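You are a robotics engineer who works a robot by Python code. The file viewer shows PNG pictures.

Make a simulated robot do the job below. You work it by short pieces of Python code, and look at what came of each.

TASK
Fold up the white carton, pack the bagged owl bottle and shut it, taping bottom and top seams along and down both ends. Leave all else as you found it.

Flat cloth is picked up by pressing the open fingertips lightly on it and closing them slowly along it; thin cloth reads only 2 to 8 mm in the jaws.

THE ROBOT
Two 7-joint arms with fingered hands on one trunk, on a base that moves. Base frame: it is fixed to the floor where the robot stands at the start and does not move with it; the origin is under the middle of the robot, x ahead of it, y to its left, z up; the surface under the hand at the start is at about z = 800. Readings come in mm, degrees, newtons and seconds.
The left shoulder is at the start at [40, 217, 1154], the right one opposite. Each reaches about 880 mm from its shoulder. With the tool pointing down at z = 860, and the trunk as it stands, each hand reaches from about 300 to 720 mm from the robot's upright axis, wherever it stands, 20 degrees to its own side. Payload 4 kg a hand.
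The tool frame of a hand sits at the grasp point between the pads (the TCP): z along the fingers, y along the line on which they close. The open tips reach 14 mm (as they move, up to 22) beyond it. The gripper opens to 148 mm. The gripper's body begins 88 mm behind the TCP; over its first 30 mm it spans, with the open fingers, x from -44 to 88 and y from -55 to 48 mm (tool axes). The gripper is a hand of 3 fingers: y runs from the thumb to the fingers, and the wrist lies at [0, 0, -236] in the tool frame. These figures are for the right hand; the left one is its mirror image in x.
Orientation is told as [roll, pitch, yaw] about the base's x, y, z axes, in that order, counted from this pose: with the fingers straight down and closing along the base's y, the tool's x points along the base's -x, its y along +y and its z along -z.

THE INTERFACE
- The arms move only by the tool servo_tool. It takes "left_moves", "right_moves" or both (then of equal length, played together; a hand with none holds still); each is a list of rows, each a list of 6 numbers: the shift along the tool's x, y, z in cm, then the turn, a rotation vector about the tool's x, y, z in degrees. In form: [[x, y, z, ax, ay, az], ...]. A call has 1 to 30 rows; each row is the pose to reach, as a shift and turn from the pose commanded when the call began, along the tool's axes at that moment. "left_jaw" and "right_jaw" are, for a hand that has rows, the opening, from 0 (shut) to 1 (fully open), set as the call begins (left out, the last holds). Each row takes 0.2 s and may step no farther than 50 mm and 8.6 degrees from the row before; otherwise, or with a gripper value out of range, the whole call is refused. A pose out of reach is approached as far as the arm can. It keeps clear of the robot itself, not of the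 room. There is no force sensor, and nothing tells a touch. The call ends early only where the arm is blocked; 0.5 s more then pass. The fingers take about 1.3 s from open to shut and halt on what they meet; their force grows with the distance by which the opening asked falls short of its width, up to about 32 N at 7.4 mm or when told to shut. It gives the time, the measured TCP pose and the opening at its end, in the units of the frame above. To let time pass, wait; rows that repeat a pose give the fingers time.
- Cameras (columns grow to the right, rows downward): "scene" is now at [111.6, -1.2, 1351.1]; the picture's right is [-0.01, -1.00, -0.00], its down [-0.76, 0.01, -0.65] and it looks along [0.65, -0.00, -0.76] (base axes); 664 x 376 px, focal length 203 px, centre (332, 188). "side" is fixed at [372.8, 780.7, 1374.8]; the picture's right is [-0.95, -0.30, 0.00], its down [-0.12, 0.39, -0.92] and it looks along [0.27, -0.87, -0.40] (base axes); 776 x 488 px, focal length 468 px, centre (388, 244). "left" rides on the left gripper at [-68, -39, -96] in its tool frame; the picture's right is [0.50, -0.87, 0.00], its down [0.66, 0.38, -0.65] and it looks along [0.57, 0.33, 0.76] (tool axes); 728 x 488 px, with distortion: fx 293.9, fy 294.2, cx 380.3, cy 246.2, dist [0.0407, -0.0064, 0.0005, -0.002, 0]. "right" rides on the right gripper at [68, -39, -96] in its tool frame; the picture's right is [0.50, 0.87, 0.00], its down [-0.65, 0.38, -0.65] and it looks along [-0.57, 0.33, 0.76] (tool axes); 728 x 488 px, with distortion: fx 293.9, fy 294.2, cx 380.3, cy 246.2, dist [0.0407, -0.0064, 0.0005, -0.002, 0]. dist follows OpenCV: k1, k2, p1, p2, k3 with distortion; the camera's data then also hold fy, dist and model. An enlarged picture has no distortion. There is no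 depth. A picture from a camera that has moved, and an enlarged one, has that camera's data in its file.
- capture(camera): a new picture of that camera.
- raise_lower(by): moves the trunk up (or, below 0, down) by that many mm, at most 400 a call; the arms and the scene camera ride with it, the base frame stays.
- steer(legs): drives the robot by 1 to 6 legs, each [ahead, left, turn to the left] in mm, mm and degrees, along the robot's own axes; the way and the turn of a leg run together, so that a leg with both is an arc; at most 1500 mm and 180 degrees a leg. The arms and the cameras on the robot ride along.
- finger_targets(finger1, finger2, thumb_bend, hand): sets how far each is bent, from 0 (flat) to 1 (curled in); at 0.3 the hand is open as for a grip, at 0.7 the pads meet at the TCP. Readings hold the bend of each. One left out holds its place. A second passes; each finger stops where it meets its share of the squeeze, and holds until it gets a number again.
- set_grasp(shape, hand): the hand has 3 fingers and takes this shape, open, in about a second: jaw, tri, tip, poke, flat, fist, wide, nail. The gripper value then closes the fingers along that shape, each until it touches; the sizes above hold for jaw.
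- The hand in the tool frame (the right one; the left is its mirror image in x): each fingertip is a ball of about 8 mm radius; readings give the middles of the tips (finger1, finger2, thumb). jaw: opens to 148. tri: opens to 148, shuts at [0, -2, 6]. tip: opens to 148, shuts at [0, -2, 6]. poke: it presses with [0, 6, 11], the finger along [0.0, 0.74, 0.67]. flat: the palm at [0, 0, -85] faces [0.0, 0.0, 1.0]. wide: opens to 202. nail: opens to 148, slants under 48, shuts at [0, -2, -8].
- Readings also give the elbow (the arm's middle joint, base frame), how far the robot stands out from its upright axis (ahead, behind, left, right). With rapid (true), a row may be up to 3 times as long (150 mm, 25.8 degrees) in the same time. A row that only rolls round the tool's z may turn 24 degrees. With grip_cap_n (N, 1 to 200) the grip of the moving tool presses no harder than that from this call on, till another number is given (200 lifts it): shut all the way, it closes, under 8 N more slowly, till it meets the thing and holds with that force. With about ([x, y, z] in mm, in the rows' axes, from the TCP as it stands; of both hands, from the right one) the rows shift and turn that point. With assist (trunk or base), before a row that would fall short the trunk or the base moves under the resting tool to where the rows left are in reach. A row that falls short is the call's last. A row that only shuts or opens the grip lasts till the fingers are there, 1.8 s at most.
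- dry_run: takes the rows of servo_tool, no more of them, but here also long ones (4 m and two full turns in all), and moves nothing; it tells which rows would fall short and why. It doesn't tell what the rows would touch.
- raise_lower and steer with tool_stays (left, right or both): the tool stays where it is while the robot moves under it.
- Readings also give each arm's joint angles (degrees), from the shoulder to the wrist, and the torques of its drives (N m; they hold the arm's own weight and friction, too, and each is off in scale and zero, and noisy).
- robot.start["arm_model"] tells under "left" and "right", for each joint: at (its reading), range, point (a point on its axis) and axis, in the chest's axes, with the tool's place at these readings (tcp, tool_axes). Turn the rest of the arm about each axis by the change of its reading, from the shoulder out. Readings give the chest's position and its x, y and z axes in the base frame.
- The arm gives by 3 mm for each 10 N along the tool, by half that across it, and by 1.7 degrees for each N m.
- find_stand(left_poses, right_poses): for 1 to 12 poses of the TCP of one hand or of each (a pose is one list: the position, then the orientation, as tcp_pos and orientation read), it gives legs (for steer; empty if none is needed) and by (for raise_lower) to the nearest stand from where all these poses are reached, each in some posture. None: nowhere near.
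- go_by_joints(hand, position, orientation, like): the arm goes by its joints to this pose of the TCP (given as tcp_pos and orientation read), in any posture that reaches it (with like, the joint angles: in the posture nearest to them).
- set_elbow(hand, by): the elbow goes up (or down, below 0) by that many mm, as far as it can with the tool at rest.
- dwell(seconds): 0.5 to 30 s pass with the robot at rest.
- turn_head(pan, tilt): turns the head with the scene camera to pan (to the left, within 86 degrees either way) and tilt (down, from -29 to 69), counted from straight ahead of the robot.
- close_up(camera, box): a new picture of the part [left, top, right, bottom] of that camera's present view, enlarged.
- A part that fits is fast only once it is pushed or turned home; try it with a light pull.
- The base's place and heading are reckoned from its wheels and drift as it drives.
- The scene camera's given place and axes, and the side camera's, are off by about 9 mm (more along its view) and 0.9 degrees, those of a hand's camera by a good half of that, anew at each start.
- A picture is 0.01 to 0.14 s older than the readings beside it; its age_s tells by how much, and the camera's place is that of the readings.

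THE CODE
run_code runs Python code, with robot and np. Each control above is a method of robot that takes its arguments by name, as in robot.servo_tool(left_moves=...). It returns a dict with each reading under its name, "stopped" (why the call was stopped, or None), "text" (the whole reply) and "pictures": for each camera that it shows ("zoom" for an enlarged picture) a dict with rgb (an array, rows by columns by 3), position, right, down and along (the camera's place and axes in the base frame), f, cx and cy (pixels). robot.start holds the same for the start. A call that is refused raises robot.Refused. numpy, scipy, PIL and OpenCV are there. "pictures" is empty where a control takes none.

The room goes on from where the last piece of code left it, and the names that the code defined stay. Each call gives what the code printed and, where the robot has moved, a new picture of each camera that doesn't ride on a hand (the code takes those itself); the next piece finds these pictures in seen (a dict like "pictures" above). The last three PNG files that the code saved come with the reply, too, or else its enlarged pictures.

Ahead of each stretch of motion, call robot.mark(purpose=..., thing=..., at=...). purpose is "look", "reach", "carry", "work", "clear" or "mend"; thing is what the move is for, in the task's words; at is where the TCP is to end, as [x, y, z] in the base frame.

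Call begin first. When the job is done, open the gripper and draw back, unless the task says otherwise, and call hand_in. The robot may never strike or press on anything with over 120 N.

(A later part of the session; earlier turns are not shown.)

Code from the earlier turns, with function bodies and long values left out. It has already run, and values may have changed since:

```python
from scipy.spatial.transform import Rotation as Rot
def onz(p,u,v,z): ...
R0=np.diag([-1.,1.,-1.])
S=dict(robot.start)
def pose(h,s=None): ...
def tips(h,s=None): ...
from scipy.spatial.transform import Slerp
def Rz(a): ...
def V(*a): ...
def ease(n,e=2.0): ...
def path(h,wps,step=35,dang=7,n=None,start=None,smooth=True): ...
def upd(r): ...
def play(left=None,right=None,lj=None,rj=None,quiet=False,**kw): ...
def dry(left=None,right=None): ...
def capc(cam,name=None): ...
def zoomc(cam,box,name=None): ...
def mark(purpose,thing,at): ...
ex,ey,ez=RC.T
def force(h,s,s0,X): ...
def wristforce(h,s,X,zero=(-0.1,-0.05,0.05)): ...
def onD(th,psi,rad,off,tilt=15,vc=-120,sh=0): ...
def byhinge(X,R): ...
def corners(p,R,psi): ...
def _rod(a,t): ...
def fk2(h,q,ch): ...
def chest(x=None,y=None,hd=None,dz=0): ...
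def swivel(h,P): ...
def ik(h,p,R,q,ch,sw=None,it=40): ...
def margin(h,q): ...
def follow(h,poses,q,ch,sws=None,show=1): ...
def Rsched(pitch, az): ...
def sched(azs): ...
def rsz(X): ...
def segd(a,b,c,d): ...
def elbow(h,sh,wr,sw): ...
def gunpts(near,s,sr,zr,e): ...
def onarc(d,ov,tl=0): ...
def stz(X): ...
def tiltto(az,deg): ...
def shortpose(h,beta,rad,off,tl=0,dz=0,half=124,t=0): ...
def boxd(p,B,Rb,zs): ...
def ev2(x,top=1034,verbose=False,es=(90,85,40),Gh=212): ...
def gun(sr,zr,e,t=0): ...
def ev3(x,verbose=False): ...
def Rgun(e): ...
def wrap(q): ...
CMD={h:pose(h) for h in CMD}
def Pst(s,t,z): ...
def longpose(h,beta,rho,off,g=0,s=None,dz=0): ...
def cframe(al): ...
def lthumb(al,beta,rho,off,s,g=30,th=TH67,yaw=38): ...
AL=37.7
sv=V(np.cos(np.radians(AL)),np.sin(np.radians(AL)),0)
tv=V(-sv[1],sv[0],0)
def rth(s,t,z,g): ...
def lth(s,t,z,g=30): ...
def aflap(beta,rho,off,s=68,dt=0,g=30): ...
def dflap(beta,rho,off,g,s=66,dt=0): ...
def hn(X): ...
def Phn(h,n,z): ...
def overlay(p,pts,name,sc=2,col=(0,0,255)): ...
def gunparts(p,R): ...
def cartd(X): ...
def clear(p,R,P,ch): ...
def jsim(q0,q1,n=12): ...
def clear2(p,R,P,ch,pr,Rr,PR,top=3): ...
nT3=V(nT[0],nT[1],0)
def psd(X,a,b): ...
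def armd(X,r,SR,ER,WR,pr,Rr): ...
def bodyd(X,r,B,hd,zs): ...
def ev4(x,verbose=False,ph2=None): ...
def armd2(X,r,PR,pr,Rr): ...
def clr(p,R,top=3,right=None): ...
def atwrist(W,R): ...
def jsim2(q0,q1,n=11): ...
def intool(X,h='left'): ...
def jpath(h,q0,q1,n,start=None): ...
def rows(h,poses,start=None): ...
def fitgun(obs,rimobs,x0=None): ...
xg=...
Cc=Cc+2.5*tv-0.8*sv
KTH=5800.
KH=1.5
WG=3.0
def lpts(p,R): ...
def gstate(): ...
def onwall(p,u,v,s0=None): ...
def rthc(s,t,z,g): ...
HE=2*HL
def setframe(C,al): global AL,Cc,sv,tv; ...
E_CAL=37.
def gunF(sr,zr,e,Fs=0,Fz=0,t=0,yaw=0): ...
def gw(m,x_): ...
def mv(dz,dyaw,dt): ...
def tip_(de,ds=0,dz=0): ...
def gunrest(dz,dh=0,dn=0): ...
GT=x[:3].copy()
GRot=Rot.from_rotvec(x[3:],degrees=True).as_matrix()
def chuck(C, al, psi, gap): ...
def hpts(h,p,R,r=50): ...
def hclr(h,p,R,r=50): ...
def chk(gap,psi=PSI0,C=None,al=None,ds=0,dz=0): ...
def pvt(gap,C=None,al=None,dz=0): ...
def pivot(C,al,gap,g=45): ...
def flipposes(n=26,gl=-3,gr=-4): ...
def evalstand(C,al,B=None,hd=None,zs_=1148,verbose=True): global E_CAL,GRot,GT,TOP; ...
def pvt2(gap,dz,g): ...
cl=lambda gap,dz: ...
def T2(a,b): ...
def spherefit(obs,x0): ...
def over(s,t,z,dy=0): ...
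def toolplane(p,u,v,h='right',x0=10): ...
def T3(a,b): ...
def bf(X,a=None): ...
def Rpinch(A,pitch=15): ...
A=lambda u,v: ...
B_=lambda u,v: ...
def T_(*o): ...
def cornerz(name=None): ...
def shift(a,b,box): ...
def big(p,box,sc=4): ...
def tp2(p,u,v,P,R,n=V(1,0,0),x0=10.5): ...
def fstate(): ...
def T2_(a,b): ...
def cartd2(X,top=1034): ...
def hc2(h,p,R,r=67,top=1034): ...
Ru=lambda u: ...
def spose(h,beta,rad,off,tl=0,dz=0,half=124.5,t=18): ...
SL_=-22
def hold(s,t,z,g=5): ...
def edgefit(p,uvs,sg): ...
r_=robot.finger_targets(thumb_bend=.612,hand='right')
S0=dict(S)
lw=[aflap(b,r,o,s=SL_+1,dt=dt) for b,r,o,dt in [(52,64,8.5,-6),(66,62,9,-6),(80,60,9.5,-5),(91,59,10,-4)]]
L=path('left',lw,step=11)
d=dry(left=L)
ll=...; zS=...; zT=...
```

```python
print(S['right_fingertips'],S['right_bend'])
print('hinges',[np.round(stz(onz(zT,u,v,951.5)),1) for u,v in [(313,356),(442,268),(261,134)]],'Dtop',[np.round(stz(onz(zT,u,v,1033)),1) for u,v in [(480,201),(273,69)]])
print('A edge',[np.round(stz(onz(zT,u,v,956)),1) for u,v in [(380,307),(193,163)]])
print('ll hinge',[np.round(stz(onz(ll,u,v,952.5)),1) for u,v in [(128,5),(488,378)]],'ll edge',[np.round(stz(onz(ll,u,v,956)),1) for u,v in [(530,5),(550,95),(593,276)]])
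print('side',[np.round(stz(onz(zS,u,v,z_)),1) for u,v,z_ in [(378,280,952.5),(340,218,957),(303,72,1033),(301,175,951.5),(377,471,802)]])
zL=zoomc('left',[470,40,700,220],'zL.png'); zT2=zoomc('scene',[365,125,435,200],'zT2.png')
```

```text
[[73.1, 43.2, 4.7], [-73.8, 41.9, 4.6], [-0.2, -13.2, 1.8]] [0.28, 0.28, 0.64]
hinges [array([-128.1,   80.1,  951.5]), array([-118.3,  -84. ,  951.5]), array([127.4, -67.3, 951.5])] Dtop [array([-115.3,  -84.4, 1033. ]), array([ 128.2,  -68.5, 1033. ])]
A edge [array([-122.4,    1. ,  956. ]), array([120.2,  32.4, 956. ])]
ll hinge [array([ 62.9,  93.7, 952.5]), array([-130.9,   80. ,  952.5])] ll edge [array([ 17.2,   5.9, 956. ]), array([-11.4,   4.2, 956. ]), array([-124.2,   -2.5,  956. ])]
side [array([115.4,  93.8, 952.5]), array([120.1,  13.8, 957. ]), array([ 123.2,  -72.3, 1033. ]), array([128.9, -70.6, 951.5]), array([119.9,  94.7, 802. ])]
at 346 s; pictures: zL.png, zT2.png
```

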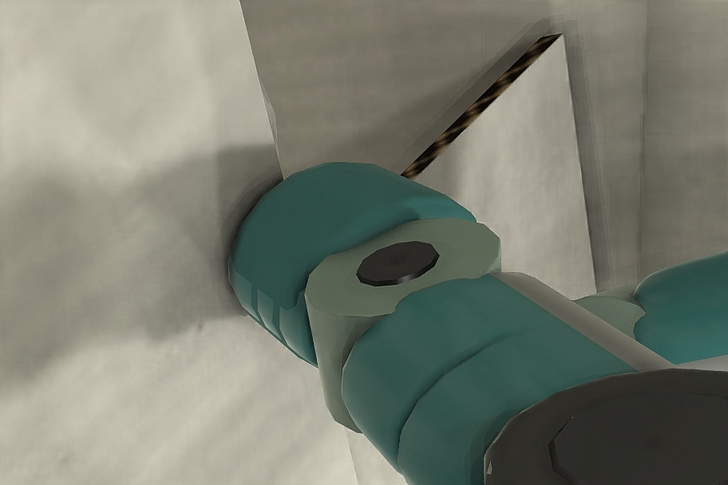

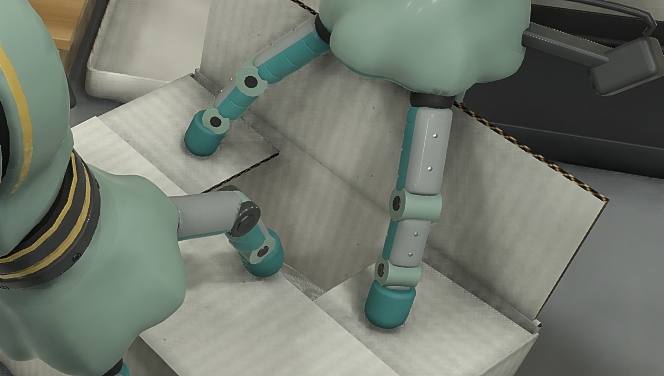

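```python
setframe(Cc-0.5*sv+5.5*tv,40.6); print(Cc)
print([np.round(stz(x),1) for x in tips('left')],[np.round(stz(x),1) for x in tips('right')])
TH57=V(0,-57,6)
def lth57(s,t,z,g=30):
    R=tiltto(AL+90,g)@Rz(AL)@R0; return (Pst(s,t,z)-R@TH57,R)
lp=lth57(-23,16.5,958.5,31)
print('left fingers',[np.round(stz(lp[0]+lp[1]@V(x_,28.5,6)),1) for x_ in (-49,49)],'tcp move',lp[0]-CMD['left'][0])
pr0,Rr0=CMD['right']
rw0=[(pr0+V(0,0,26),Rr0),dflap(0,52,26,20,s=35),dflap(0,58,14,32,s=64)]
rw=[dflap(*x,s=66) for x in [(4,58,10,32),(20,58,9,32),(42,57,9,28),(60,53,9,20),(75,47,9,10),(84,43,9,3)]]
R1_=path('right',rw0,step=22); R2_=path('right',rw,step=13,start=rw0[-1]); print(len(R1_),len(R2_))
# fine sphere models of both hands
def hs(h,p,R,r):
    sg=-1 if h=='left' else 1; o=[]
    for a in (270,30,150):
        u=V(np.cos(np.radians(a)),np.sin(np.radians(a)),0); k=min(r+ (82-r)*.36,82); m=68
        P_=[(r,6),(k,-15),(m,-50),(34,-88)]
        for (r0_,z0_),(r1_,z1_) in zip(P_,P_[1:]):
            for w in (0,.33,.67): o.append((p+R@(u*(r0_+(r1_-r0_)*w)+V(0,0,z0_+(z1_-z0_)*w)),11))
        o.append((p+R@(u*28+V(0,0,-108)),24))
    o+=[(p+R@V(0,0,-125),42),(p+R@V(0,0,-175),36),(p+R@V(0,0,-236),52),(p+R@V(73*sg,-42,-103),17),(p+R@V(52*sg,-30,-112),10)]
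    return np.array([a for a,b in o]),np.array([b for a,b in o],float)
def hh(a,b):
    D=np.linalg.norm(a[0][:,None]-b[0][None],axis=2)-a[1][:,None]-b[1][None]; i,j=np.unravel_index(D.argmin(),D.shape); return round(D.min()),int(i),int(j)
HLs=hs('left',*lp,57)
print([hh(HLs,hs('right',p,R,50)) for p,R in R1_+R2_+[rth(66,-37.5,958,0)]])
d=dry(left=[lp]*3,right=R1_+R2_)
```

```text
[600.  -12.1   0. ]
[array([ 41.7,  93.7, 913. ]), array([-74.5, 100.5, 913.6]), array([-22. ,  10.7, 964.4])] [array([-74. , -26.8, 954. ]), array([ 72.5, -37.6, 954.5]), array([ -4.5, -87.9, 951.9])]
left fingers [array([ 26. ,  89.8, 914.5]), array([-72. ,  89.8, 914.5])] tcp move [-3.  -6.8  2.2]
8 11
[(44, 0, 10), (45, 1, 10), (45, 3, 10), (45, 3, 10), (48, 4, 10), (56, 5, 10), (62, 6, 10), (64, 6, 10), (62, 6, 10), (56, 6, 10), (48, 6, 10), (39, 6, 10), (32, 6, 10), (26, 6, 11), (20, 6, 12), (15, 6, 13), (12, 6, 14), (11, 7, 15), (10, 7, 16), (9, 7, 16)]
every row is in reach
left fingertips at the last pose, as now bent (base frame): [[564.0, 82.0, 912.0], [477.0, 6.0, 911.0], [577.0, -22.0, 964.0]]
right fingertips at the last pose, as now bent (base frame): [[559.0, 26.0, 970.0], [671.0, 120.0, 970.0], [650.0, 31.0, 970.0]]
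at 346 s; pictures: scene, side
```

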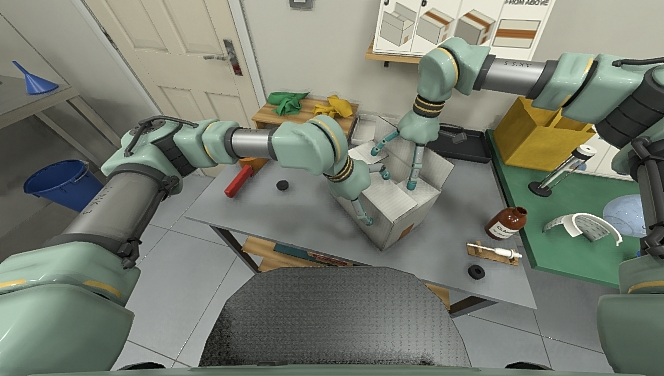

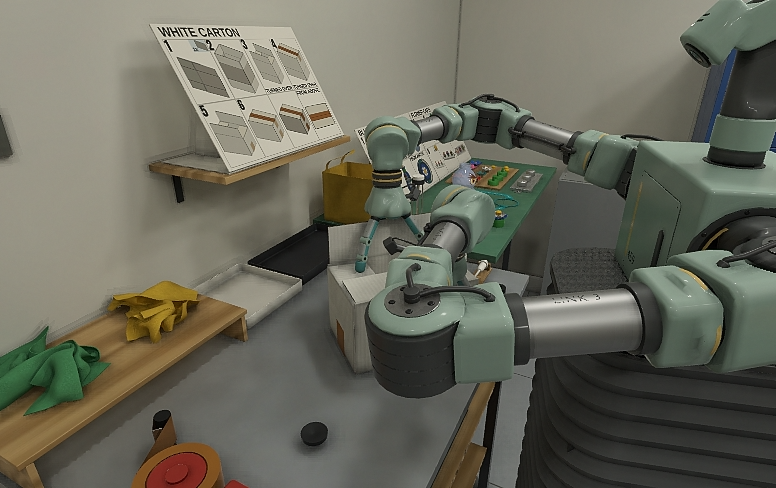

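```python
mark('reach','far long top flap of the white carton',rw0[-1][0])
play(left=path('left',[lp],n=3),right=R1_,lj=.662,rj=.568)
print([np.round(stz(x),1) for x in tips('left')],[np.round(stz(x),1) for x in tips('right')])
zT=zoomc('scene',[310,90,490,230],'zT.png'); ll=capc('left','ll.png'); zS=zoomc('side',[300,200,420,380],'zS.png')
```

```text
left tcp [537.2  24.9 935.3] err [-0.8  0.   1. ] rot err [-0.3 -0.5  0.2] gap 100.5 J [84, 17, -85, 122, 88, -90, -102] elbow [ 462.  396. 1113.]
right tcp [ 683.4  -12.1 1040.8] err [ 0.5 -1.5 -0.3] rot err [-0.  -0.1 -0. ] gap 84.4 J [102, 26, -98, 54, -88, 119, 47] elbow [ 515. -241. 1218.]
[array([ 25.6,  90.5, 915. ]), array([-72.3,  89.6, 915.4]), array([-23.7,  12.3, 962.8])] [array([  20.1,  -29.4, 1048.7]), array([ 105.8,  -30.4, 1048.9]), array([  63.5,  -95.1, 1009.9])]
at 349 s; pictures: scene, side, zT.png, ll.png, zS.png
```

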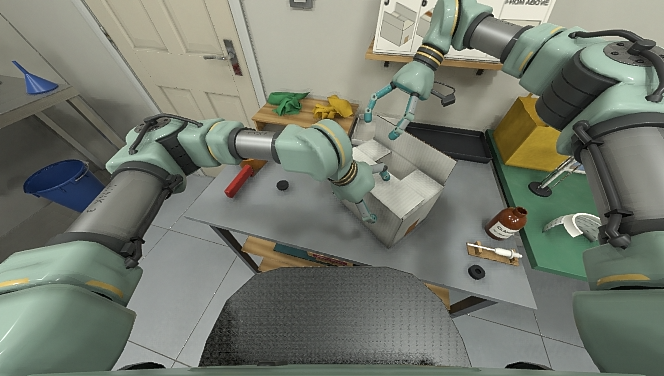

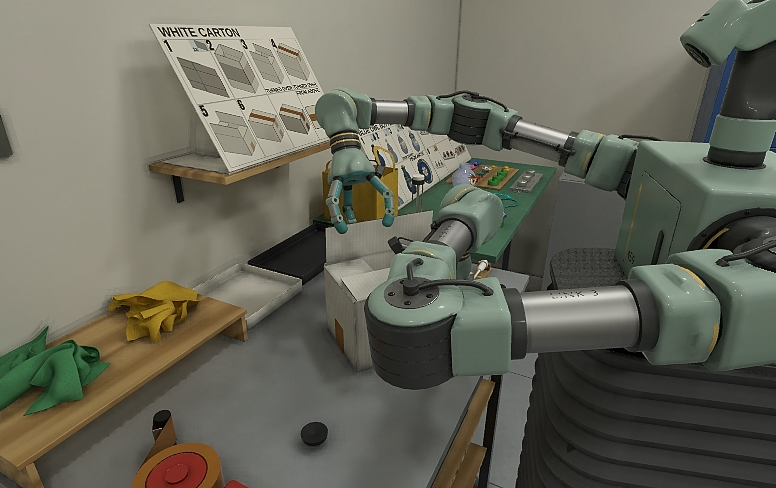

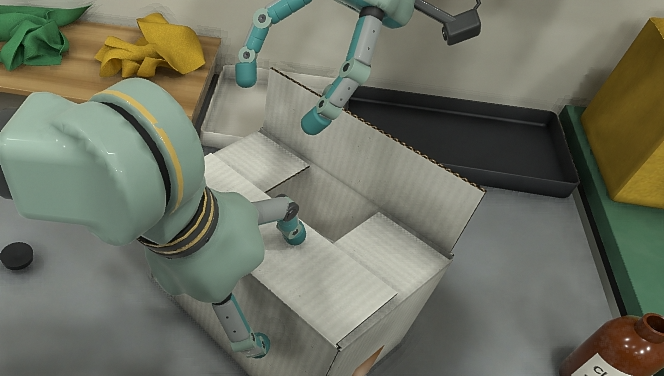

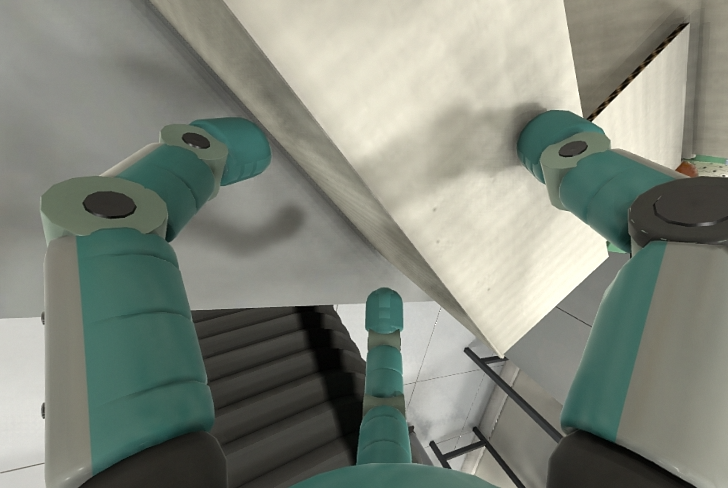

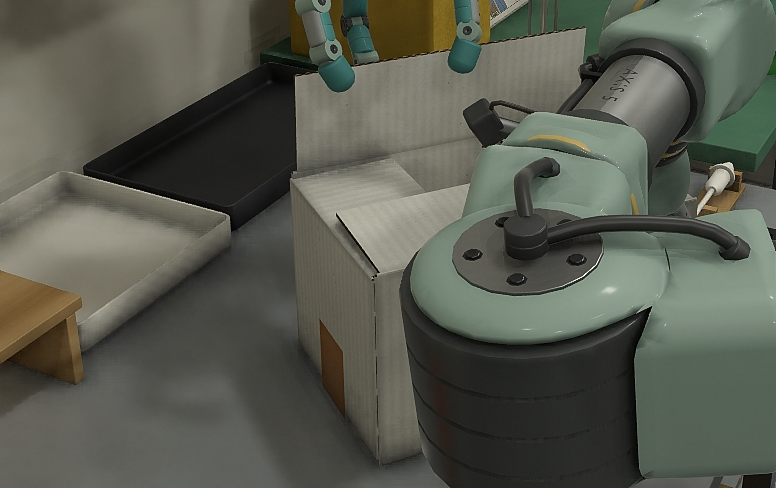

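```python
print('hinges',[np.round(stz(onz(zT,u,v,951.5)),1) for u,v in [(337,347),(451,256),(262,130)]],'Dtop',[np.round(stz(onz(zT,u,v,1033)),1) for u,v in [(486,192),(271,68)]])
print('A edge',[np.round(stz(onz(zT,u,v,956)),1) for u,v in [(398,293),(210,154)]])
print('ll hinge',[np.round(stz(onz(ll,u,v,952.5)),1) for u,v in [(225,5),(501,357)]],'ll edge',[np.round(stz(onz(ll,u,v,956)),1) for u,v in [(563,5),(582,110),(608,255)]])
print('side',[np.round(stz(onz(zS,u,v,z_)),1) for u,v,z_ in [(378,275,952.5),(336,212,957),(295,75,1033),(585,27,1033),(292,175,951.5),(380,465,802)]])
print(S['left_fingertips'],S['left_bend'])
```

```text
hinges [array([-127.4,   59.8,  951.5]), array([-117.8, -101.5,  951.5]), array([128.9, -86.2, 951.5])] Dtop [array([-115.6,  -96.3, 1033. ]), array([ 127.3,  -80.9, 1033. ])]
A edge [array([-120.1,  -21.9,  956. ]), array([124.2,  -4.9, 956. ])]
ll hinge [array([ 54.6,  71.6, 952.5]), array([-127. ,   60. ,  952.5])] ll edge [array([  8.2, -16.5, 956. ]), array([-29.8, -19.5, 956. ]), array([-124.3,  -25. ,  956. ])]
side [array([118.9,  75.5, 952.5]), array([120.8,  -8.2, 957. ]), array([ 125.8,  -81.6, 1033. ]), array([-115.2,  -94.2, 1033. ]), array([130.9, -86.2, 951.5]), array([121.5,  76.8, 802. ])]
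[[-49.2, 28.9, 6.2], [48.7, 28.1, 5.9], [0.3, -62.7, 6.3]] [0.43, 0.44, 0.42]
at 349 s; pictures: none, as the robot has not moved
```

```python
setframe(Cc+0.8*sv-13*tv,44.2); print(Cc)
print([np.round(stz(x),1) for x in tips('left')],[np.round(stz(x),1) for x in tips('right')])
lp=lth57(-23,30.5,957.5,46.5)
print('left fingers',[np.round(stz(lp[0]+lp[1]@V(x_,28.5,6)),1) for x_ in (-49,49)])
pl0,Rl0=CMD['left']
# turn about the thumb tip
th0=pl0+Rl0@TH57; th1=lp[0]+lp[1]@TH57; sl_=Slerp([0,1],Rot.from_matrix([Rl0,lp[1]]))
L=[]
for u in ease(5):
    R_=sl_([min(u,1)]).as_matrix()[0]; L.append((th0+(th1-th0)*u-R_@TH57,R_))
print(th1-th0)
R1_=path('right',[dflap(0,59,11,32,s=66)],n=5)
rw=[dflap(*x,s=66,dt=-1) for x in [(8,60,9.5,32),(22,60,9,32),(44,58,9,28)]]
R2_=path('right',rw,step=11,start=R1_[-1]); print(len(R2_))
HLs=hs('left',*lp,57); print([hh(HLs,hs('right',p,R,50)) for p,R in R2_[-1:]+[rth(66,-37.5,958,0)]])
d=dry(left=L,right=R1_+R2_)
if 'every row is in reach' in d['text']:
    S0=dict(S)
    mark('work','far long top flap of the white carton',rth(66,-37.5,960,0)[0])
    play(left=L,right=R1_+R2_)
    print([np.round(stz(x),1) for x in tips('left')],[np.round(stz(x),1) for x in tips('right')],S['left_fingertips'])
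    zT=zoomc('scene',[310,90,490,230],'zT.png'); ll=capc('left','ll.png'); zS=zoomc('side',[300,200,420,380],'zS.png')
```

```text
[609.  -21.5   0. ]
[array([ 31.3, 101.7, 915. ]), array([-66.5, 107. , 915.4]), array([-22.9,  26.8, 962.8])] [array([  18.2,  -17.6, 1048.7]), array([ 103.7,  -24. , 1048.9]), array([  57.5,  -85.9, 1009.9])]
left fingers [array([ 26. ,  89.4, 895.5]), array([-72. ,  89.4, 895.5])]
[-0.5 -1.1 -1. ]
7
[(47, 5, 10), (12, 4, 14)]
every row is in reach
left fingertips at the last pose, as now bent (base frame): [[564.0, 61.0, 895.0], [494.0, -8.0, 895.0], [573.0, -18.0, 961.0]]
right fingertips at the last pose, as now bent (base frame): [[611.0, 9.0, 1034.0], [673.0, 69.0, 1034.0], [689.0, -9.0, 999.0]]
left tcp [538.8  18.4 922.3] err [-2.1  2.8  2. ] rot err [ 0.3 -0.3  0.5] gap 99.3 J [71, 20, -83, 130, 64, -89, -97] elbow [ 442.  413. 1042.]
right tcp [ 661.5   19.6 1030.1] err [ 2.5 -2.2  1.9] rot err [-0.2 -0.6 -0.5] gap 84.5 J [102, 25, -96, 64, -89, 112, 57] elbow [ 519. -236. 1219.]
[array([ 26.9,  95.1, 896.1]), array([-71.7,  92.3, 897.3]), array([-22.9,  33.1, 960.7])] [array([  23.2,   18.7, 1035.9]), array([ 108.8,   16.9, 1036.5]), array([  65.8,  -49.5, 1000.4])] [[-49.4, 31.0, 5.9], [49.2, 28.3, 6.0], [0.5, -58.4, 5.8]]
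at 352 s; pictures: scene, side, zT.png, ll.png, zS.png
```

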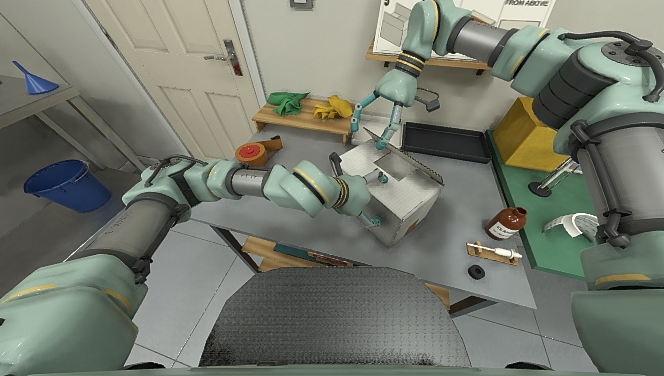

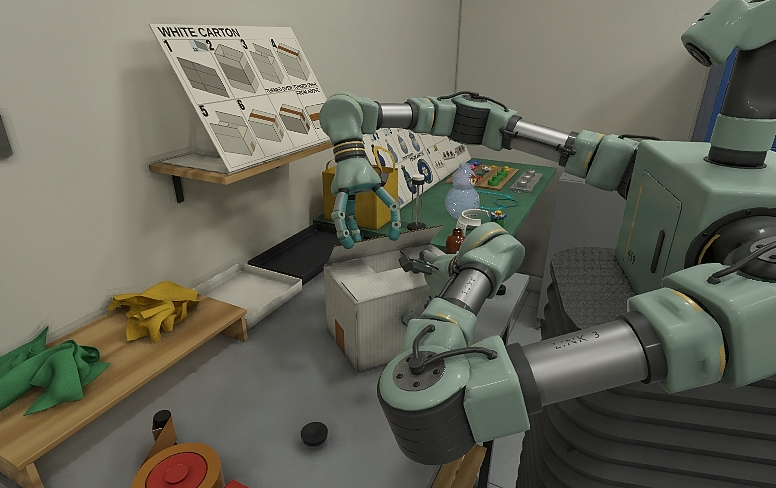

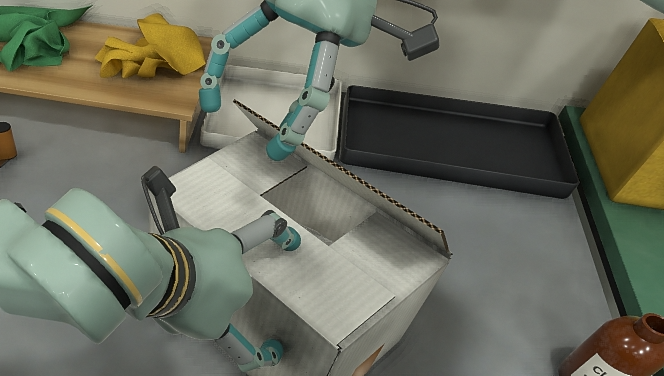

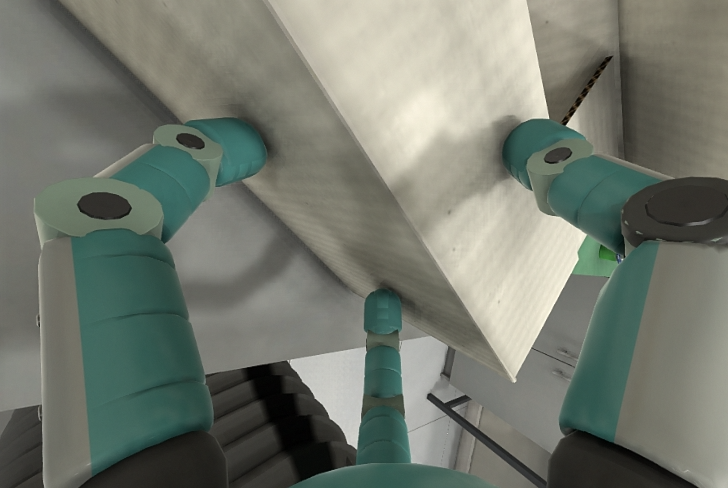

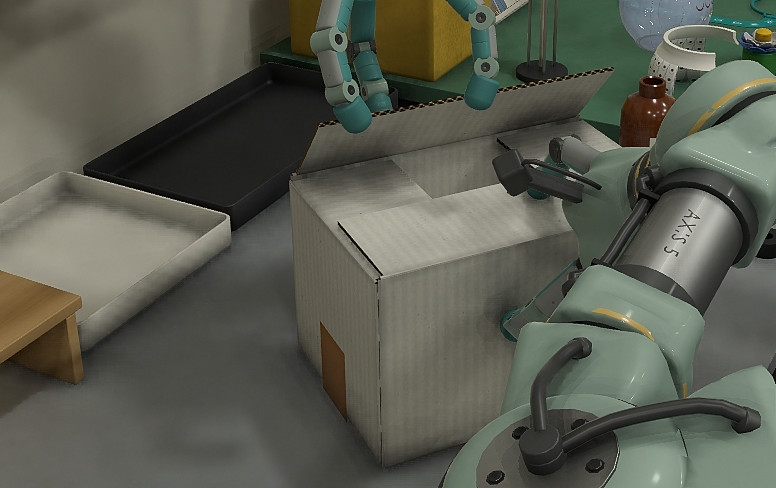

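```python
rw=[dflap(*x,s=66,dt=1.5) for x in [(60,54,9,20),(75,48,9,10),(85,43,9,3)]]+[rth(66,-36,960.5,0)]
R2_=path('right',rw,step=13); print(len(R2_))
d=dry(right=R2_)
if 'every row is in reach' in d['text']:
    play(right=R2_)
    print([np.round(stz(x),1) for x in tips('left')],[np.round(stz(x),1) for x in tips('right')],force('right',S,S0,pose('right')[0]))
    zT=zoomc('scene',[330,110,470,230],'zT.png'); rr=capc('right','rr.png'); zS=zoomc('side',[300,220,460,380],'zS.png')
```

```text
8
every row is in reach
right fingertips at the last pose, as now bent (base frame): [[599.0, 22.0, 960.0], [661.0, 82.0, 960.0], [683.0, -2.0, 960.0]]
right tcp [646.4  37.7 971. ] err [-0.2  3.1  4.5] rot err [-0.  -0.4 -0.5] gap 80.0 J [104, 21, -103, 87, -108, 100, 85] elbow [ 519. -212. 1231.]
[array([ 26.1,  93.1, 897.8]), array([-72.4,  90.4, 898.4]), array([-22.1,  34.4, 959.6])] [array([ 25.4,  41.1, 964.1]), array([110.7,  40.5, 965.3]), array([ 67.3, -29.7, 964.8])] (array([-6.6,  0.4, 10.9]), [-1.12, 1.31, 1.16, -0.16, 0.06, -0.03, -0.03])
at 354 s; pictures: scene, side, zT.png, rr.png, zS.png
```

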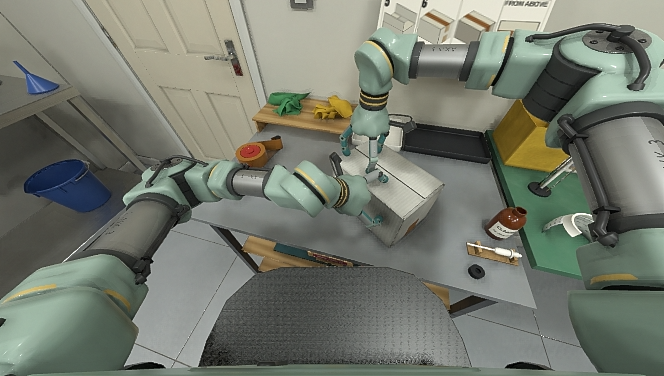

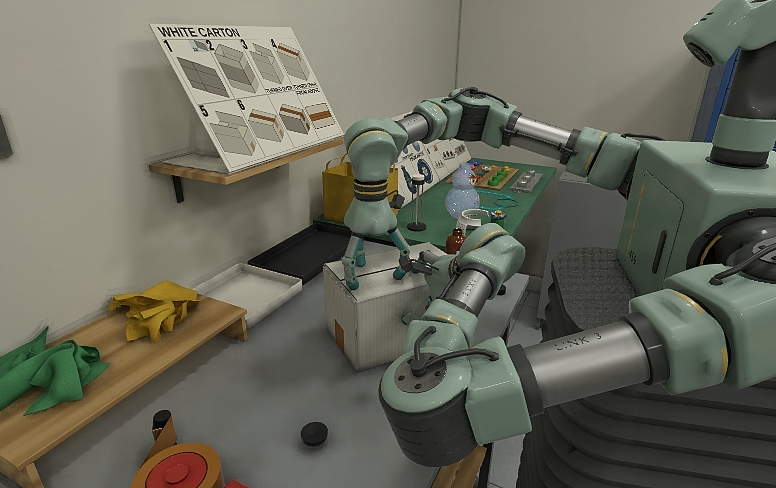

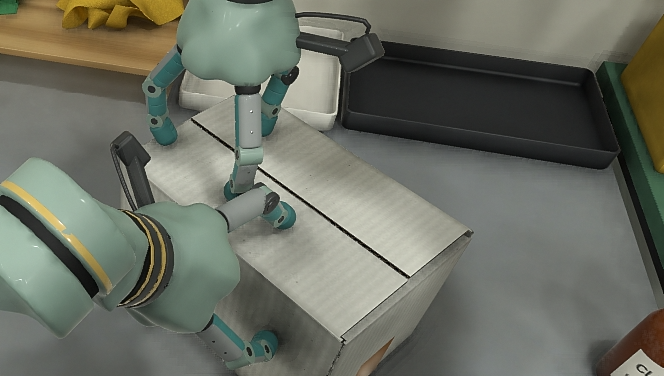

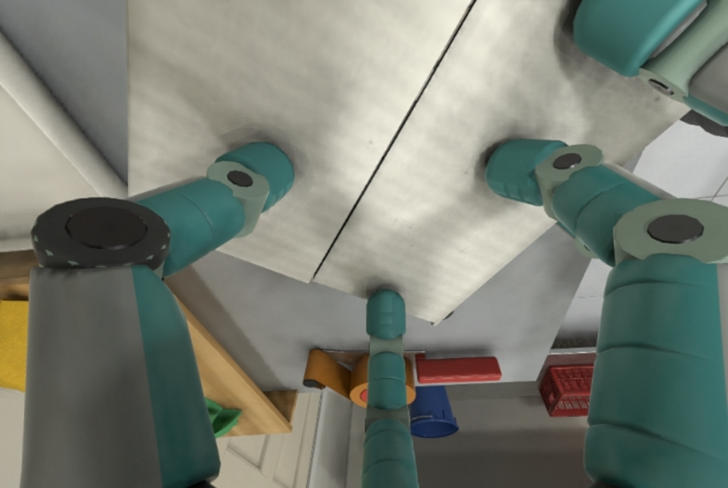

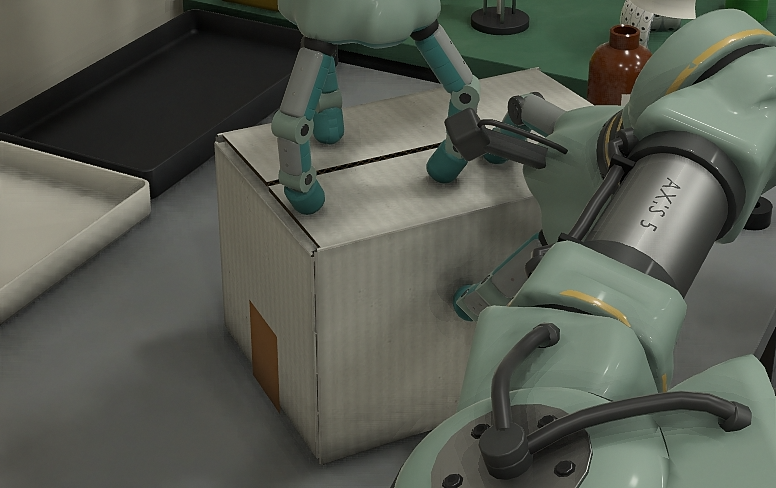

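```python
print('seam rr',[np.round(stz(onz(rr,u,v,956)),1) for u,v in [(472,5),(316,278)]],'zT',[np.round(stz(onz(zT,u,v,955)),1) for u,v in [(191,119),(409,277)]],'zS',np.round(stz(onz(zS,268,184,955)),1))
print('corners',[np.round(stz(onz(p_,u,v,953)),1) for p_,u,v in [(zT,342,341),(zT,472,233),(zS,317,250),(zS,217,140),(zS,538,68),(rr,434,323),(rr,128,215)]])
print(GT,GRot,E_CAL,KTH,KH,WG,HE,xg)
```

```text
seam rr [array([ -5.2,  -0.7, 956. ]), array([116.7,   2.3, 956. ])] zT [array([122.6,   1. , 955. ]), array([-119.9,   -3.3,  955. ])] zS [122.1   1.5 955. ]
corners [array([-125.2,   79.9,  953. ]), array([-123.2,  -82.7,  953. ]), array([123.8,  83.6, 953. ]), array([129.4, -73.1, 953. ]), array([-121.5,  -83. ,  953. ]), array([121.9,  81.4, 953. ]), array([122.1, -81.1, 953. ])]
[-223.2  -21.8   20. ] [[ 1.  -0.   0.1]
 [ 0.   1.  -0.1]
 [-0.1  0.1  1. ]] 87.6 5800.0 1.5 3.0 250.4 [-223.2  -21.8   20.     3.1    4.5    2.6]
at 354 s; pictures: none, as the robot has not moved
```

```python
setframe(Cc+0.6*sv-0.8*tv,45.3); print(Cc,S['robot x, y, heading'],S['chest position'])
TOP=954.5
evalstand(Cc,AL)
for hd_ in (12,16,20): print(hd_,end=' '); evalstand(Cc,AL,hd=hd_)
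print(np.round(fk2('right',np.array(S['right_joint angles']),chest())[2][[1,3,5]]), swivel('right',fk2('right',np.array(S['right_joint angles']),chest())[2]))
seq=[gunF(10,48,85,t=65),gunF(-32,22,86,t=16),gunF(-33,-30,88),gunF(-12,-63,88,-5.6),gunF(-12,-5,88,-5.6),gunF(6,12,84,-1,8),gunF(35,12,86,-1,9)]
for p,R in seq: print(np.round(p),np.round(p-236*R[:,2]),clr(p,R,5))
seq2=[gunF(sr,10,e,Fs=-1,Fz=Fz) for sr,e,Fz in [(60,80,10),(100,70,9.5),(140,62,9),(180,55,8.5),(212,49,8),(236,45,8)]]+[gunF(HE+24,0,33),gunF(HE+32,-30,37),gunF(HE+11,-28,37,6.3),gunF(HE+11,-63,37,6.3),gunF(HE+11,-63,58,5)]
o=follow('left',seq+seq2,[101,11,-80,139,34,-67,24],chest())
```

```text
[610.  -21.6   0. ] [103.2, 61.6, 7.0] [104.7, 61.4, 1149.6]
[610.  -21.6] 45.3 [327, 326, 330, 336, 533, 583, 568] {'chest': 59, 'plat': 45, 'up': -10, 'elb': -12, 'fore': -21, 'hand': 35, 'cam': 50}
12 [610.  -21.6] 45.3 [340, 340, 344, 352, 552, 602, 587] {'chest': 54, 'plat': 45, 'up': -9, 'elb': 2, 'fore': -11, 'hand': 35, 'cam': 50}
16 [610.  -21.6] 45.3 [351, 351, 355, 365, 567, 617, 602] {'chest': 49, 'plat': 45, 'up': -8, 'elb': 12, 'fore': -4, 'hand': 35, 'cam': 50}
20 [610.  -21.6] 45.3 [361, 362, 365, 377, 583, 632, 617] {'chest': 42, 'plat': 45, 'up': -8, 'elb': 22, 'fore': 2, 'hand': 35, 'cam': 50}
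[[ 165. -149. 1151.]
 [ 516. -213. 1232.]
 [ 639.   38. 1209.]] 103.9138248114737
[ 486.  -49. 1227.] [ 330.  126. 1244.] [('cart', 12), ('up', 36), ('fore', 43), ('elb', 60), ('chest', 62)]
[ 489. -116. 1202.] [ 332.   59. 1219.] [('elb', 1), ('up', 7), ('fore', 10), ('cart', 11), ('chest', 54)]
[ 494. -134. 1150.] [ 337.   41. 1167.] [('elb', -14), ('up', -11), ('fore', 0), ('cart', 8), ('chest', 56)]
[ 510. -118. 1121.] [ 350.   54. 1141.] [('cart', -64), ('elb', 5), ('up', 13), ('fore', 15), ('plat', 45)]
[ 510. -118. 1179.] [ 350.   54. 1199.] [('cart', -33), ('elb', -13), ('fore', -5), ('up', -2), ('chest', 71)]
[ 533.  -95. 1186.] [ 376.   81. 1203.] [('cart', -29), ('fore', -19), ('elb', 16), ('up', 37), ('hand', 51)]
[ 548.  -80. 1186.] [ 391.   95. 1203.] [('cart', -30), ('fore', -25), ('hand', 31), ('elb', 32), ('cam', 49)]
0 True [105, 13, -80, 141, 48, -88, 36] m 3 sw 95 elb [453, 377, 1251] wr [329, 127, 1244]
1 True [103, 1, -84, 134, 44, -92, 38] m 10 sw 97 elb [470, 302, 1234] wr [332, 59, 1219]
2 True [97, -2, -91, 132, 35, -94, 37] m 12 sw 96 elb [478, 281, 1192] wr [337, 41, 1167]
3 True [98, 0, -99, 132, 30, -91, 30] m 12 sw 102 elb [477, 296, 1199] wr [350, 54, 1141]
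4 True [106, 2, -92, 131, 38, -87, 29] m 13 sw 104 elb [466, 303, 1251] wr [350, 54, 1199]
5 True [101, 8, -88, 130, 35, -79, 33] m 14 sw 97 elb [468, 344, 1220] wr [376, 80, 1203]
6 True [101, 11, -89, 130, 33, -74, 30] m 14 sw 97 elb [464, 365, 1221] wr [390, 96, 1203]
7 True [99, 18, -89, 127, 29, -62, 27] m 17 sw 94 elb [453, 408, 1205] wr [426, 130, 1198]
8 True [96, 28, -89, 120, 24, -43, 23] m 24 sw 91 elb [431, 462, 1184] wr [482, 188, 1190]
9 True [94, 33, -90, 111, 21, -26, 19] m 33 sw 91 elb [414, 491, 1171] wr [532, 238, 1178]
10 True [93, 35, -92, 100, 20, -10, 16] m 44 sw 91 elb [405, 504, 1164] wr [578, 285, 1164]
11 True [93, 35, -95, 89, 19, 3, 15] m 52 sw 94 elb [404, 505, 1162] wr [615, 322, 1149]
12 True [93, 35, -98, 81, 18, 13, 15] m 49 sw 96 elb [408, 500, 1162] wr [641, 348, 1138]
13 True [90, 29, -105, 59, 22, 36, 26] m 42 sw 103 elb [427, 472, 1141] wr [689, 397, 1084]
14 True [87, 29, -103, 59, 21, 36, 22] m 44 sw 102 elb [426, 472, 1129] wr [688, 396, 1068]
15 True [86, 31, -100, 68, 27, 28, 26] m 47 sw 99 elb [418, 484, 1123] wr [668, 376, 1063]
16 True [82, 31, -99, 65, 26, 31, 22] m 48 sw 98 elb [419, 478, 1099] wr [668, 376, 1028]
17 True [84, 35, -91, 85, 27, 9, 10] m 56 sw 91 elb [405, 502, 1116] wr [625, 333, 1088]
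at 354 s; pictures: none, as the robot has not moved
```

```python
pr,Rr=pose('right'); qR=np.array(S['right_joint angles']); ch=chest()
seqn=[gunF(10,48,85,t=65),gunF(-32,22,86,t=16),gunF(-33,-30,88),gunF(-12,-63,88,-5.6),gunF(-12,-35,88,-5.6),gunF(-12,-5,88,-5.6),gunF(6,12,84,-1,8),gunF(20,12,86,-1,9),gunF(35,12,86,-1,9)]
def worst(PR,pr,Rr,seq=seqn):
    m={}
    for p,R in seq:
        X,r=lpts(p,R)
        for k,v in armd2(X,r,PR,pr,Rr).items(): m[k]=min(m.get(k,1e9),round(v))
    return m
for sws in ([104,115,125,135,145,155,165],[95,80,65,50,35]):
    q=qR.copy()
    for sw_ in sws:
        q,ok,P=ik('right',pr,Rr,q,ch,sw=sw_); print(sw_,ok,np.round(q).astype(int).tolist(),round(margin('right',q)),np.round(P[3]),worst(P,pr,Rr))
print(robot.start['arm_model']['right']['range'])
```

```text
104 True [104, 21, -103, 85, -107, 100, 84] 44 [ 517. -210. 1230.] {'up': -14, 'elb': -16, 'fore': -24, 'hand': 35, 'cam': 49}
115 True [111, 19, -114, 85, -95, 90, 86] 33 [ 510. -200. 1265.] {'up': -8, 'elb': -20, 'fore': -32, 'hand': 35, 'cam': 49}
125 True [116, 16, -124, 85, -84, 81, 86] 23 [ 501. -186. 1293.] {'up': -13, 'elb': -22, 'fore': -37, 'hand': 35, 'cam': 49}
135 True [121, 12, -133, 85, -73, 73, 84] 14 [ 490. -167. 1318.] {'up': -14, 'elb': -21, 'fore': -29, 'hand': 35, 'cam': 49}
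145 True [125, 8, -142, 85, -61, 67, 81] 5 [ 479. -144. 1340.] {'up': -6, 'elb': -10, 'fore': -14, 'hand': 35, 'cam': 49}
155 True [128, 3, -150, 85, -49, 61, 75] -3 [ 467. -118. 1356.] {'up': 0, 'elb': -1, 'fore': -13, 'hand': 35, 'cam': 49}
165 True [131, -2, -158, 85, -35, 57, 68] -11 [ 454.  -89. 1367.] {'up': 10, 'elb': -2, 'fore': -15, 'hand': 35, 'cam': 49}
95 True [98, 22, -93, 85, -118, 110, 81] 45 [ 522. -213. 1201.] {'up': -10, 'elb': -13, 'fore': -20, 'hand': 35, 'cam': 49}
80 True [89, 21, -78, 85, -137, 127, 72] 27 [ 526. -209. 1152.] {'up': -34, 'elb': -13, 'fore': -19, 'hand': 35, 'cam': 49}
65 True [80, 18, -63, 85, -163, 148, 55] 1 [ 526. -194. 1105.] {'up': -70, 'elb': -44, 'fore': -24, 'hand': 35, 'cam': 49}
50 False [73, 13, -49, 85, -200, 175, 26] -36 [ 520. -167. 1063.] {'up': -77, 'elb': -66, 'fore': -50, 'hand': 35, 'cam': 49}
35 False [67, 7, -35, 85, -211, 172, 21] -47 [ 512. -132. 1034.] {'up': -81, 'elb': -96, 'fore': -73, 'hand': 35, 'cam': 49}
[[-66.0, 170.0], [-23.0, 147.0], [-147.0, 147.0], [2.0, 144.0], [-164.0, 164.0], [-164.0, 164.0], [-172.0, 172.0]]
at 354 s; pictures: none, as the robot has not moved
```

```python
seqf=[gunF(236,10,45,-1,8),gunF(HE+24,0,33),gunF(HE+32,-30,37),gunF(HE+11,-63,37,6.3)]
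LP=[lpts(p,R) for p,R in seqn]
WN=[p-236*R[:,2] for p,R in seqn]; WF=[p-236*R[:,2] for p,R in seqf]
def evs(x,y,hd,dz=0,sw=100):
    B=V(x,y,0); zs_=1149+dz; SL=B+Rz(hd)@V(38,217,0)+zs_*ez; SR=B+Rz(hd)@V(38,-217,0)+zs_*ez
    WR=pr-236*Rr[:,2]; ER=elbow('right',SR,WR,sw); PR=[0,SR,0,ER,0,WR]; m={}
    for X,r in LP:
        mm=bodyd(X,r,B,hd,zs_); mm.update(armd2(X,r,PR,pr,Rr))
        for k,v in mm.items(): m[k]=min(m.get(k,1e9),round(v))
    return m,round(min(np.linalg.norm(w-SL) for w in WN)),round(max(np.linalg.norm(w-SL) for w in WF)),round(-(B-V(412,0,0))@nT3)
print(evs(103.2,61.6,7))
res=[]
for y in range(-60,161,20):
    for td in (286,295):
        x=412+(-td+0.158*y)/0.9875
        for hd in range(0,46,3):
            m,dn,df,t_=evs(x,y,hd); c=min(m['up'],m['elb'],m['fore'],m['chest']-10,m['plat']-10)
            if dn>=305: res.append((c,df,dn,round(x),y,hd,m))
res.sort(key=lambda r:-r[0])
for r_ in [r for r in res if r[1]<=630][:6]: print(r_)
print()
for r_ in res[:5]: print(r_)
print()
for hd in (19,22,25,28,31): print(hd,evs(103.2,61.6,hd))
```

```text
({'chest': 54, 'plat': 45, 'up': -13, 'elb': -15, 'fore': -23, 'hand': 35, 'cam': 49}, 282, 591, 315)
(-8, 625, 306, 123, 60, 21, {'chest': 20, 'plat': 37, 'up': -8, 'elb': 38, 'fore': 13, 'hand': 35, 'cam': 49})
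(-11, 627, 307, 132, 60, 24, {'chest': 6, 'plat': 37, 'up': -11, 'elb': 51, 'fore': 22, 'hand': 35, 'cam': 49})
(-14, 606, 306, 126, 80, 18, {'chest': 15, 'plat': 37, 'up': -14, 'elb': 28, 'fore': 7, 'hand': 35, 'cam': 49})
(-14, 618, 314, 126, 80, 21, {'chest': 10, 'plat': 37, 'up': -14, 'elb': 35, 'fore': 11, 'hand': 35, 'cam': 49})
(-15, 609, 307, 135, 80, 21, {'chest': 1, 'plat': 37, 'up': -15, 'elb': 42, 'fore': 16, 'hand': 35, 'cam': 49})
(-17, 629, 321, 126, 80, 24, {'chest': 4, 'plat': 37, 'up': -17, 'elb': 40, 'fore': 15, 'hand': 35, 'cam': 49})

(22, 699, 307, 104, -60, 27, {'chest': 81, 'plat': 37, 'up': 24, 'elb': 53, 'fore': 22, 'hand': 35, 'cam': 49})
(21, 710, 317, 104, -60, 30, {'chest': 79, 'plat': 37, 'up': 21, 'elb': 60, 'fore': 27, 'hand': 35, 'cam': 49})
(20, 689, 306, 107, -40, 27, {'chest': 69, 'plat': 37, 'up': 20, 'elb': 54, 'fore': 24, 'hand': 35, 'cam': 49})
(16, 702, 308, 113, -60, 30, {'chest': 72, 'plat': 37, 'up': 16, 'elb': 67, 'fore': 32, 'hand': 35, 'cam': 49})
(14, 722, 327, 104, -60, 33, {'chest': 78, 'plat': 37, 'up': 14, 'elb': 67, 'fore': 31, 'hand': 35, 'cam': 49})

19 ({'chest': 41, 'plat': 45, 'up': -11, 'elb': 17, 'fore': -1, 'hand': 35, 'cam': 49}, 317, 636, 315)
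22 ({'chest': 36, 'plat': 45, 'up': -12, 'elb': 24, 'fore': 4, 'hand': 35, 'cam': 49}, 326, 647, 315)
25 ({'chest': 30, 'plat': 45, 'up': -13, 'elb': 30, 'fore': 8, 'hand': 35, 'cam': 49}, 334, 659, 315)
28 ({'chest': 24, 'plat': 45, 'up': -13, 'elb': 35, 'fore': 11, 'hand': 35, 'cam': 49}, 342, 670, 315)
31 ({'chest': 17, 'plat': 45, 'up': -16, 'elb': 40, 'fore': 15, 'hand': 35, 'cam': 49}, 350, 681, 315)
at 354 s; pictures: none, as the robot has not moved
```

```python
nmz=['h170','h210','h250','h285']+['roll%d'%i for i in range(8)]+['roller','f1','f2','f3','f4','th','palm','wr1','wr2','cam']
def detail(x,y,hd,sw=100,dz=0):
    B=V(x,y,0); zs_=1149+dz; SR=B+Rz(hd)@V(38,-217,0)+zs_*ez; WR=pr-236*Rr[:,2]; ER=elbow('right',SR,WR,sw); PR=[0,SR,0,ER,0,WR]
    print('stand',x,y,hd,'elbow',np.round(ER))
    for (X,r) in LP:
        best={}
        for i in range(len(r)):
            for k,v in armd2(X[i:i+1],r[i:i+1],PR,pr,Rr).items():
                if k in('up','elb','fore') and v<best.get(k,(1e9,))[0]: best[k]=(round(v),nmz[i])
        print('  ',best)
detail(103,61.6,19); detail(115,10,22)
def far(x,y,hd,g=30):
    B=V(x,y,0); SL=B+Rz(hd)@V(38,217,0)+1149*ez; SR=B+Rz(hd)@V(38,-217,0)+1149*ez
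    p,R=rthc(50,-62,TOP+6,g); return round(max(np.linalg.norm(w-SL) for w in WF)),round(np.linalg.norm(p-236*R[:,2]-SR))
for y in (60,40,20,0,-20,-40):
    x=412+(-292+0.158*y)/0.9875
    print(y,round(x),[(hd,min(evs(x,y,hd)[0][k] for k in('up','elb','fore')),evs(x,y,hd)[1]) for hd in (19,22,25,28)],'far',[(hd,far(x,y,hd)) for hd in (4,8,12,16)])
```

```text
stand 103 61.6 19 elbow [ 554. -226. 1223.]
   {'up': (29, 'roll1'), 'elb': (83, 'roll0'), 'fore': (68, 'h210')}
   {'up': (4, 'h210'), 'elb': (33, 'h250'), 'fore': (43, 'h250')}
   {'up': (-11, 'h285'), 'elb': (17, 'h285'), 'fore': (32, 'h285')}
   {'up': (3, 'h285'), 'elb': (27, 'h285'), 'fore': (37, 'h285')}
   {'up': (-3, 'h285'), 'elb': (19, 'h285'), 'fore': (29, 'h285')}
   {'up': (1, 'f1'), 'elb': (18, 'h285'), 'fore': (27, 'h250')}
   {'up': (36, 'h250'), 'elb': (32, 'h250'), 'fore': (8, 'h250')}
   {'up': (41, 'h250'), 'elb': (35, 'h250'), 'fore': (6, 'h250')}
   {'up': (52, 'roll1'), 'elb': (43, 'h250'), 'fore': (-1, 'h250')}
stand 115 10 22 elbow [ 584. -234. 1223.]
   {'up': (34, 'roll2'), 'elb': (107, 'roll0'), 'fore': (85, 'h210')}
   {'up': (18, 'roll1'), 'elb': (59, 'h250'), 'fore': (66, 'h250')}
   {'up': (6, 'h285'), 'elb': (44, 'h285'), 'fore': (57, 'h285')}
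   {'up': (17, 'h285'), 'elb': (51, 'h285'), 'fore': (59, 'h285')}
   {'up': (12, 'h285'), 'elb': (45, 'h285'), 'fore': (52, 'h285')}
   {'up': (16, 'h250'), 'elb': (44, 'h285'), 'fore': (50, 'h250')}
   {'up': (46, 'h250'), 'elb': (51, 'h250'), 'fore': (28, 'h250')}
   {'up': (51, 'h250'), 'elb': (53, 'h250'), 'fore': (25, 'h250')}
   {'up': (59, 'roll1'), 'elb': (59, 'h250'), 'fore': (17, 'h250')}
60 126 [(19, -8, 298), (22, -7, 306), (25, -11, 314), (28, -16, 322)] far [(4, (558, 594)), (8, (573, 579)), (12, (587, 564)), (16, (603, 549))]
40 123 [(19, -2, 291), (22, -1, 300), (25, -3, 308), (28, -7, 316)] far [(4, (566, 599)), (8, (580, 583)), (12, (595, 569)), (16, (610, 554))]
20 120 [(19, 3, 285), (22, 5, 294), (25, 5, 303), (28, 1, 312)] far [(4, (574, 604)), (8, (588, 589)), (12, (603, 574)), (16, (618, 559))]
0 116 [(19, 8, 281), (22, 9, 290), (25, 11, 300), (28, 5, 309)] far [(4, (583, 610)), (8, (597, 595)), (12, (611, 580)), (16, (626, 565))]
-20 113 [(19, 13, 278), (22, 14, 288), (25, 16, 298), (28, 9, 307)] far [(4, (592, 617)), (8, (606, 602)), (12, (620, 587)), (16, (635, 572))]
-40 110 [(19, 11, 277), (22, 17, 287), (25, 20, 297), (28, 16, 307)] far [(4, (602, 625)), (8, (616, 609)), (12, (630, 594)), (16, (645, 579))]
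at 354 s; pictures: none, as the robot has not moved
```

```python
seqn=[gunF(-28,22,86,t=12),gunF(-27,-30,86),gunF(-21,-58,87),gunF(-12,-63,88,-5.6),gunF(-12,-35,88,-5.6),gunF(-12,-5,88,-5.6),gunF(6,12,85,-1,8),gunF(20,12,86,-1,9),gunF(33,12,88,-1,9)]
LP=[lpts(p,R) for p,R in seqn]; WN=[p-236*R[:,2] for p,R in seqn]
seqf=[gunF(236,10,45,-1,8),gunF(HE+24,0,35),gunF(HE+30,-30,38),gunF(HE+11,-63,38,6.3)]; WF=[p-236*R[:,2] for p,R in seqf]
res=[]
for dz in (-40,-20,0,20):
  for y in range(-40,81,10):
    for td in (288,):
        x=412+(-td+0.158*y)/0.9875
        for hd in range(10,28,2):
            m,dn,df,t_=evs(x,y,hd,dz); c=min(m['up'],m['elb'],m['fore'],m['chest']-10,m['plat']-10)
            if dn>=300: res.append((c,df,dn,round(x),y,hd,dz,m))
res.sort(key=lambda r:-r[0])
for lim in (615,625,632):
    for r_ in [r for r in res if r[1]<=lim][:3]: print(r_)
    print()
for r_ in [r for r in res if r[1]<=628 and r[6]==0][:4]: print(r_)
for j4 in (2,15,25,35,45,130,138,144):
    P_=fk2('left',[100,20,-90,j4,30,20,0],chest())[2]; print(j4,round(np.linalg.norm(P_[5]-P_[1])),end='; ')
print(S['stands out'])
```

```text
(13, 614, 302, 122, 10, 16, 0, {'chest': 48, 'plat': 36, 'up': 13, 'elb': 35, 'fore': 16, 'hand': 45, 'cam': 56})
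(12, 611, 306, 122, 10, 16, -20, {'chest': 50, 'plat': 56, 'up': 12, 'elb': 32, 'fore': 14, 'hand': 45, 'cam': 56})
(11, 600, 305, 124, 20, 14, -20, {'chest': 46, 'plat': 56, 'up': 11, 'elb': 27, 'fore': 11, 'hand': 45, 'cam': 56})

(15, 625, 303, 120, 0, 18, 0, {'chest': 52, 'plat': 36, 'up': 15, 'elb': 40, 'fore': 19, 'hand': 45, 'cam': 56})
(14, 616, 302, 120, 0, 16, -20, {'chest': 54, 'plat': 56, 'up': 14, 'elb': 32, 'fore': 14, 'hand': 45, 'cam': 56})
(13, 623, 307, 120, 0, 18, -20, {'chest': 54, 'plat': 56, 'up': 13, 'elb': 37, 'fore': 18, 'hand': 45, 'cam': 56})

(17, 632, 300, 117, -20, 18, -20, {'chest': 63, 'plat': 56, 'up': 17, 'elb': 36, 'fore': 17, 'hand': 45, 'cam': 56})
(15, 628, 303, 119, -10, 18, -20, {'chest': 58, 'plat': 56, 'up': 15, 'elb': 37, 'fore': 18, 'hand': 45, 'cam': 56})
(15, 625, 303, 120, 0, 18, 0, {'chest': 52, 'plat': 36, 'up': 15, 'elb': 40, 'fore': 19, 'hand': 45, 'cam': 56})

(15, 625, 303, 120, 0, 18, 0, {'chest': 52, 'plat': 36, 'up': 15, 'elb': 40, 'fore': 19, 'hand': 45, 'cam': 56})
(13, 614, 302, 122, 10, 16, 0, {'chest': 48, 'plat': 36, 'up': 13, 'elb': 35, 'fore': 16, 'hand': 45, 'cam': 56})
(13, 621, 307, 122, 10, 18, 0, {'chest': 47, 'plat': 36, 'up': 13, 'elb': 40, 'fore': 20, 'hand': 45, 'cam': 56})
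(11, 625, 317, 124, 20, 20, 0, {'chest': 42, 'plat': 36, 'up': 11, 'elb': 44, 'fore': 23, 'hand': 45, 'cam': 56})
2 644; 15 645; 25 641; 35 632; 45 618; 130 336; 138 298; 144 269; [595.0, 276.0, 378.0, 392.0]
at 354 s; pictures: none, as the robot has not moved
```

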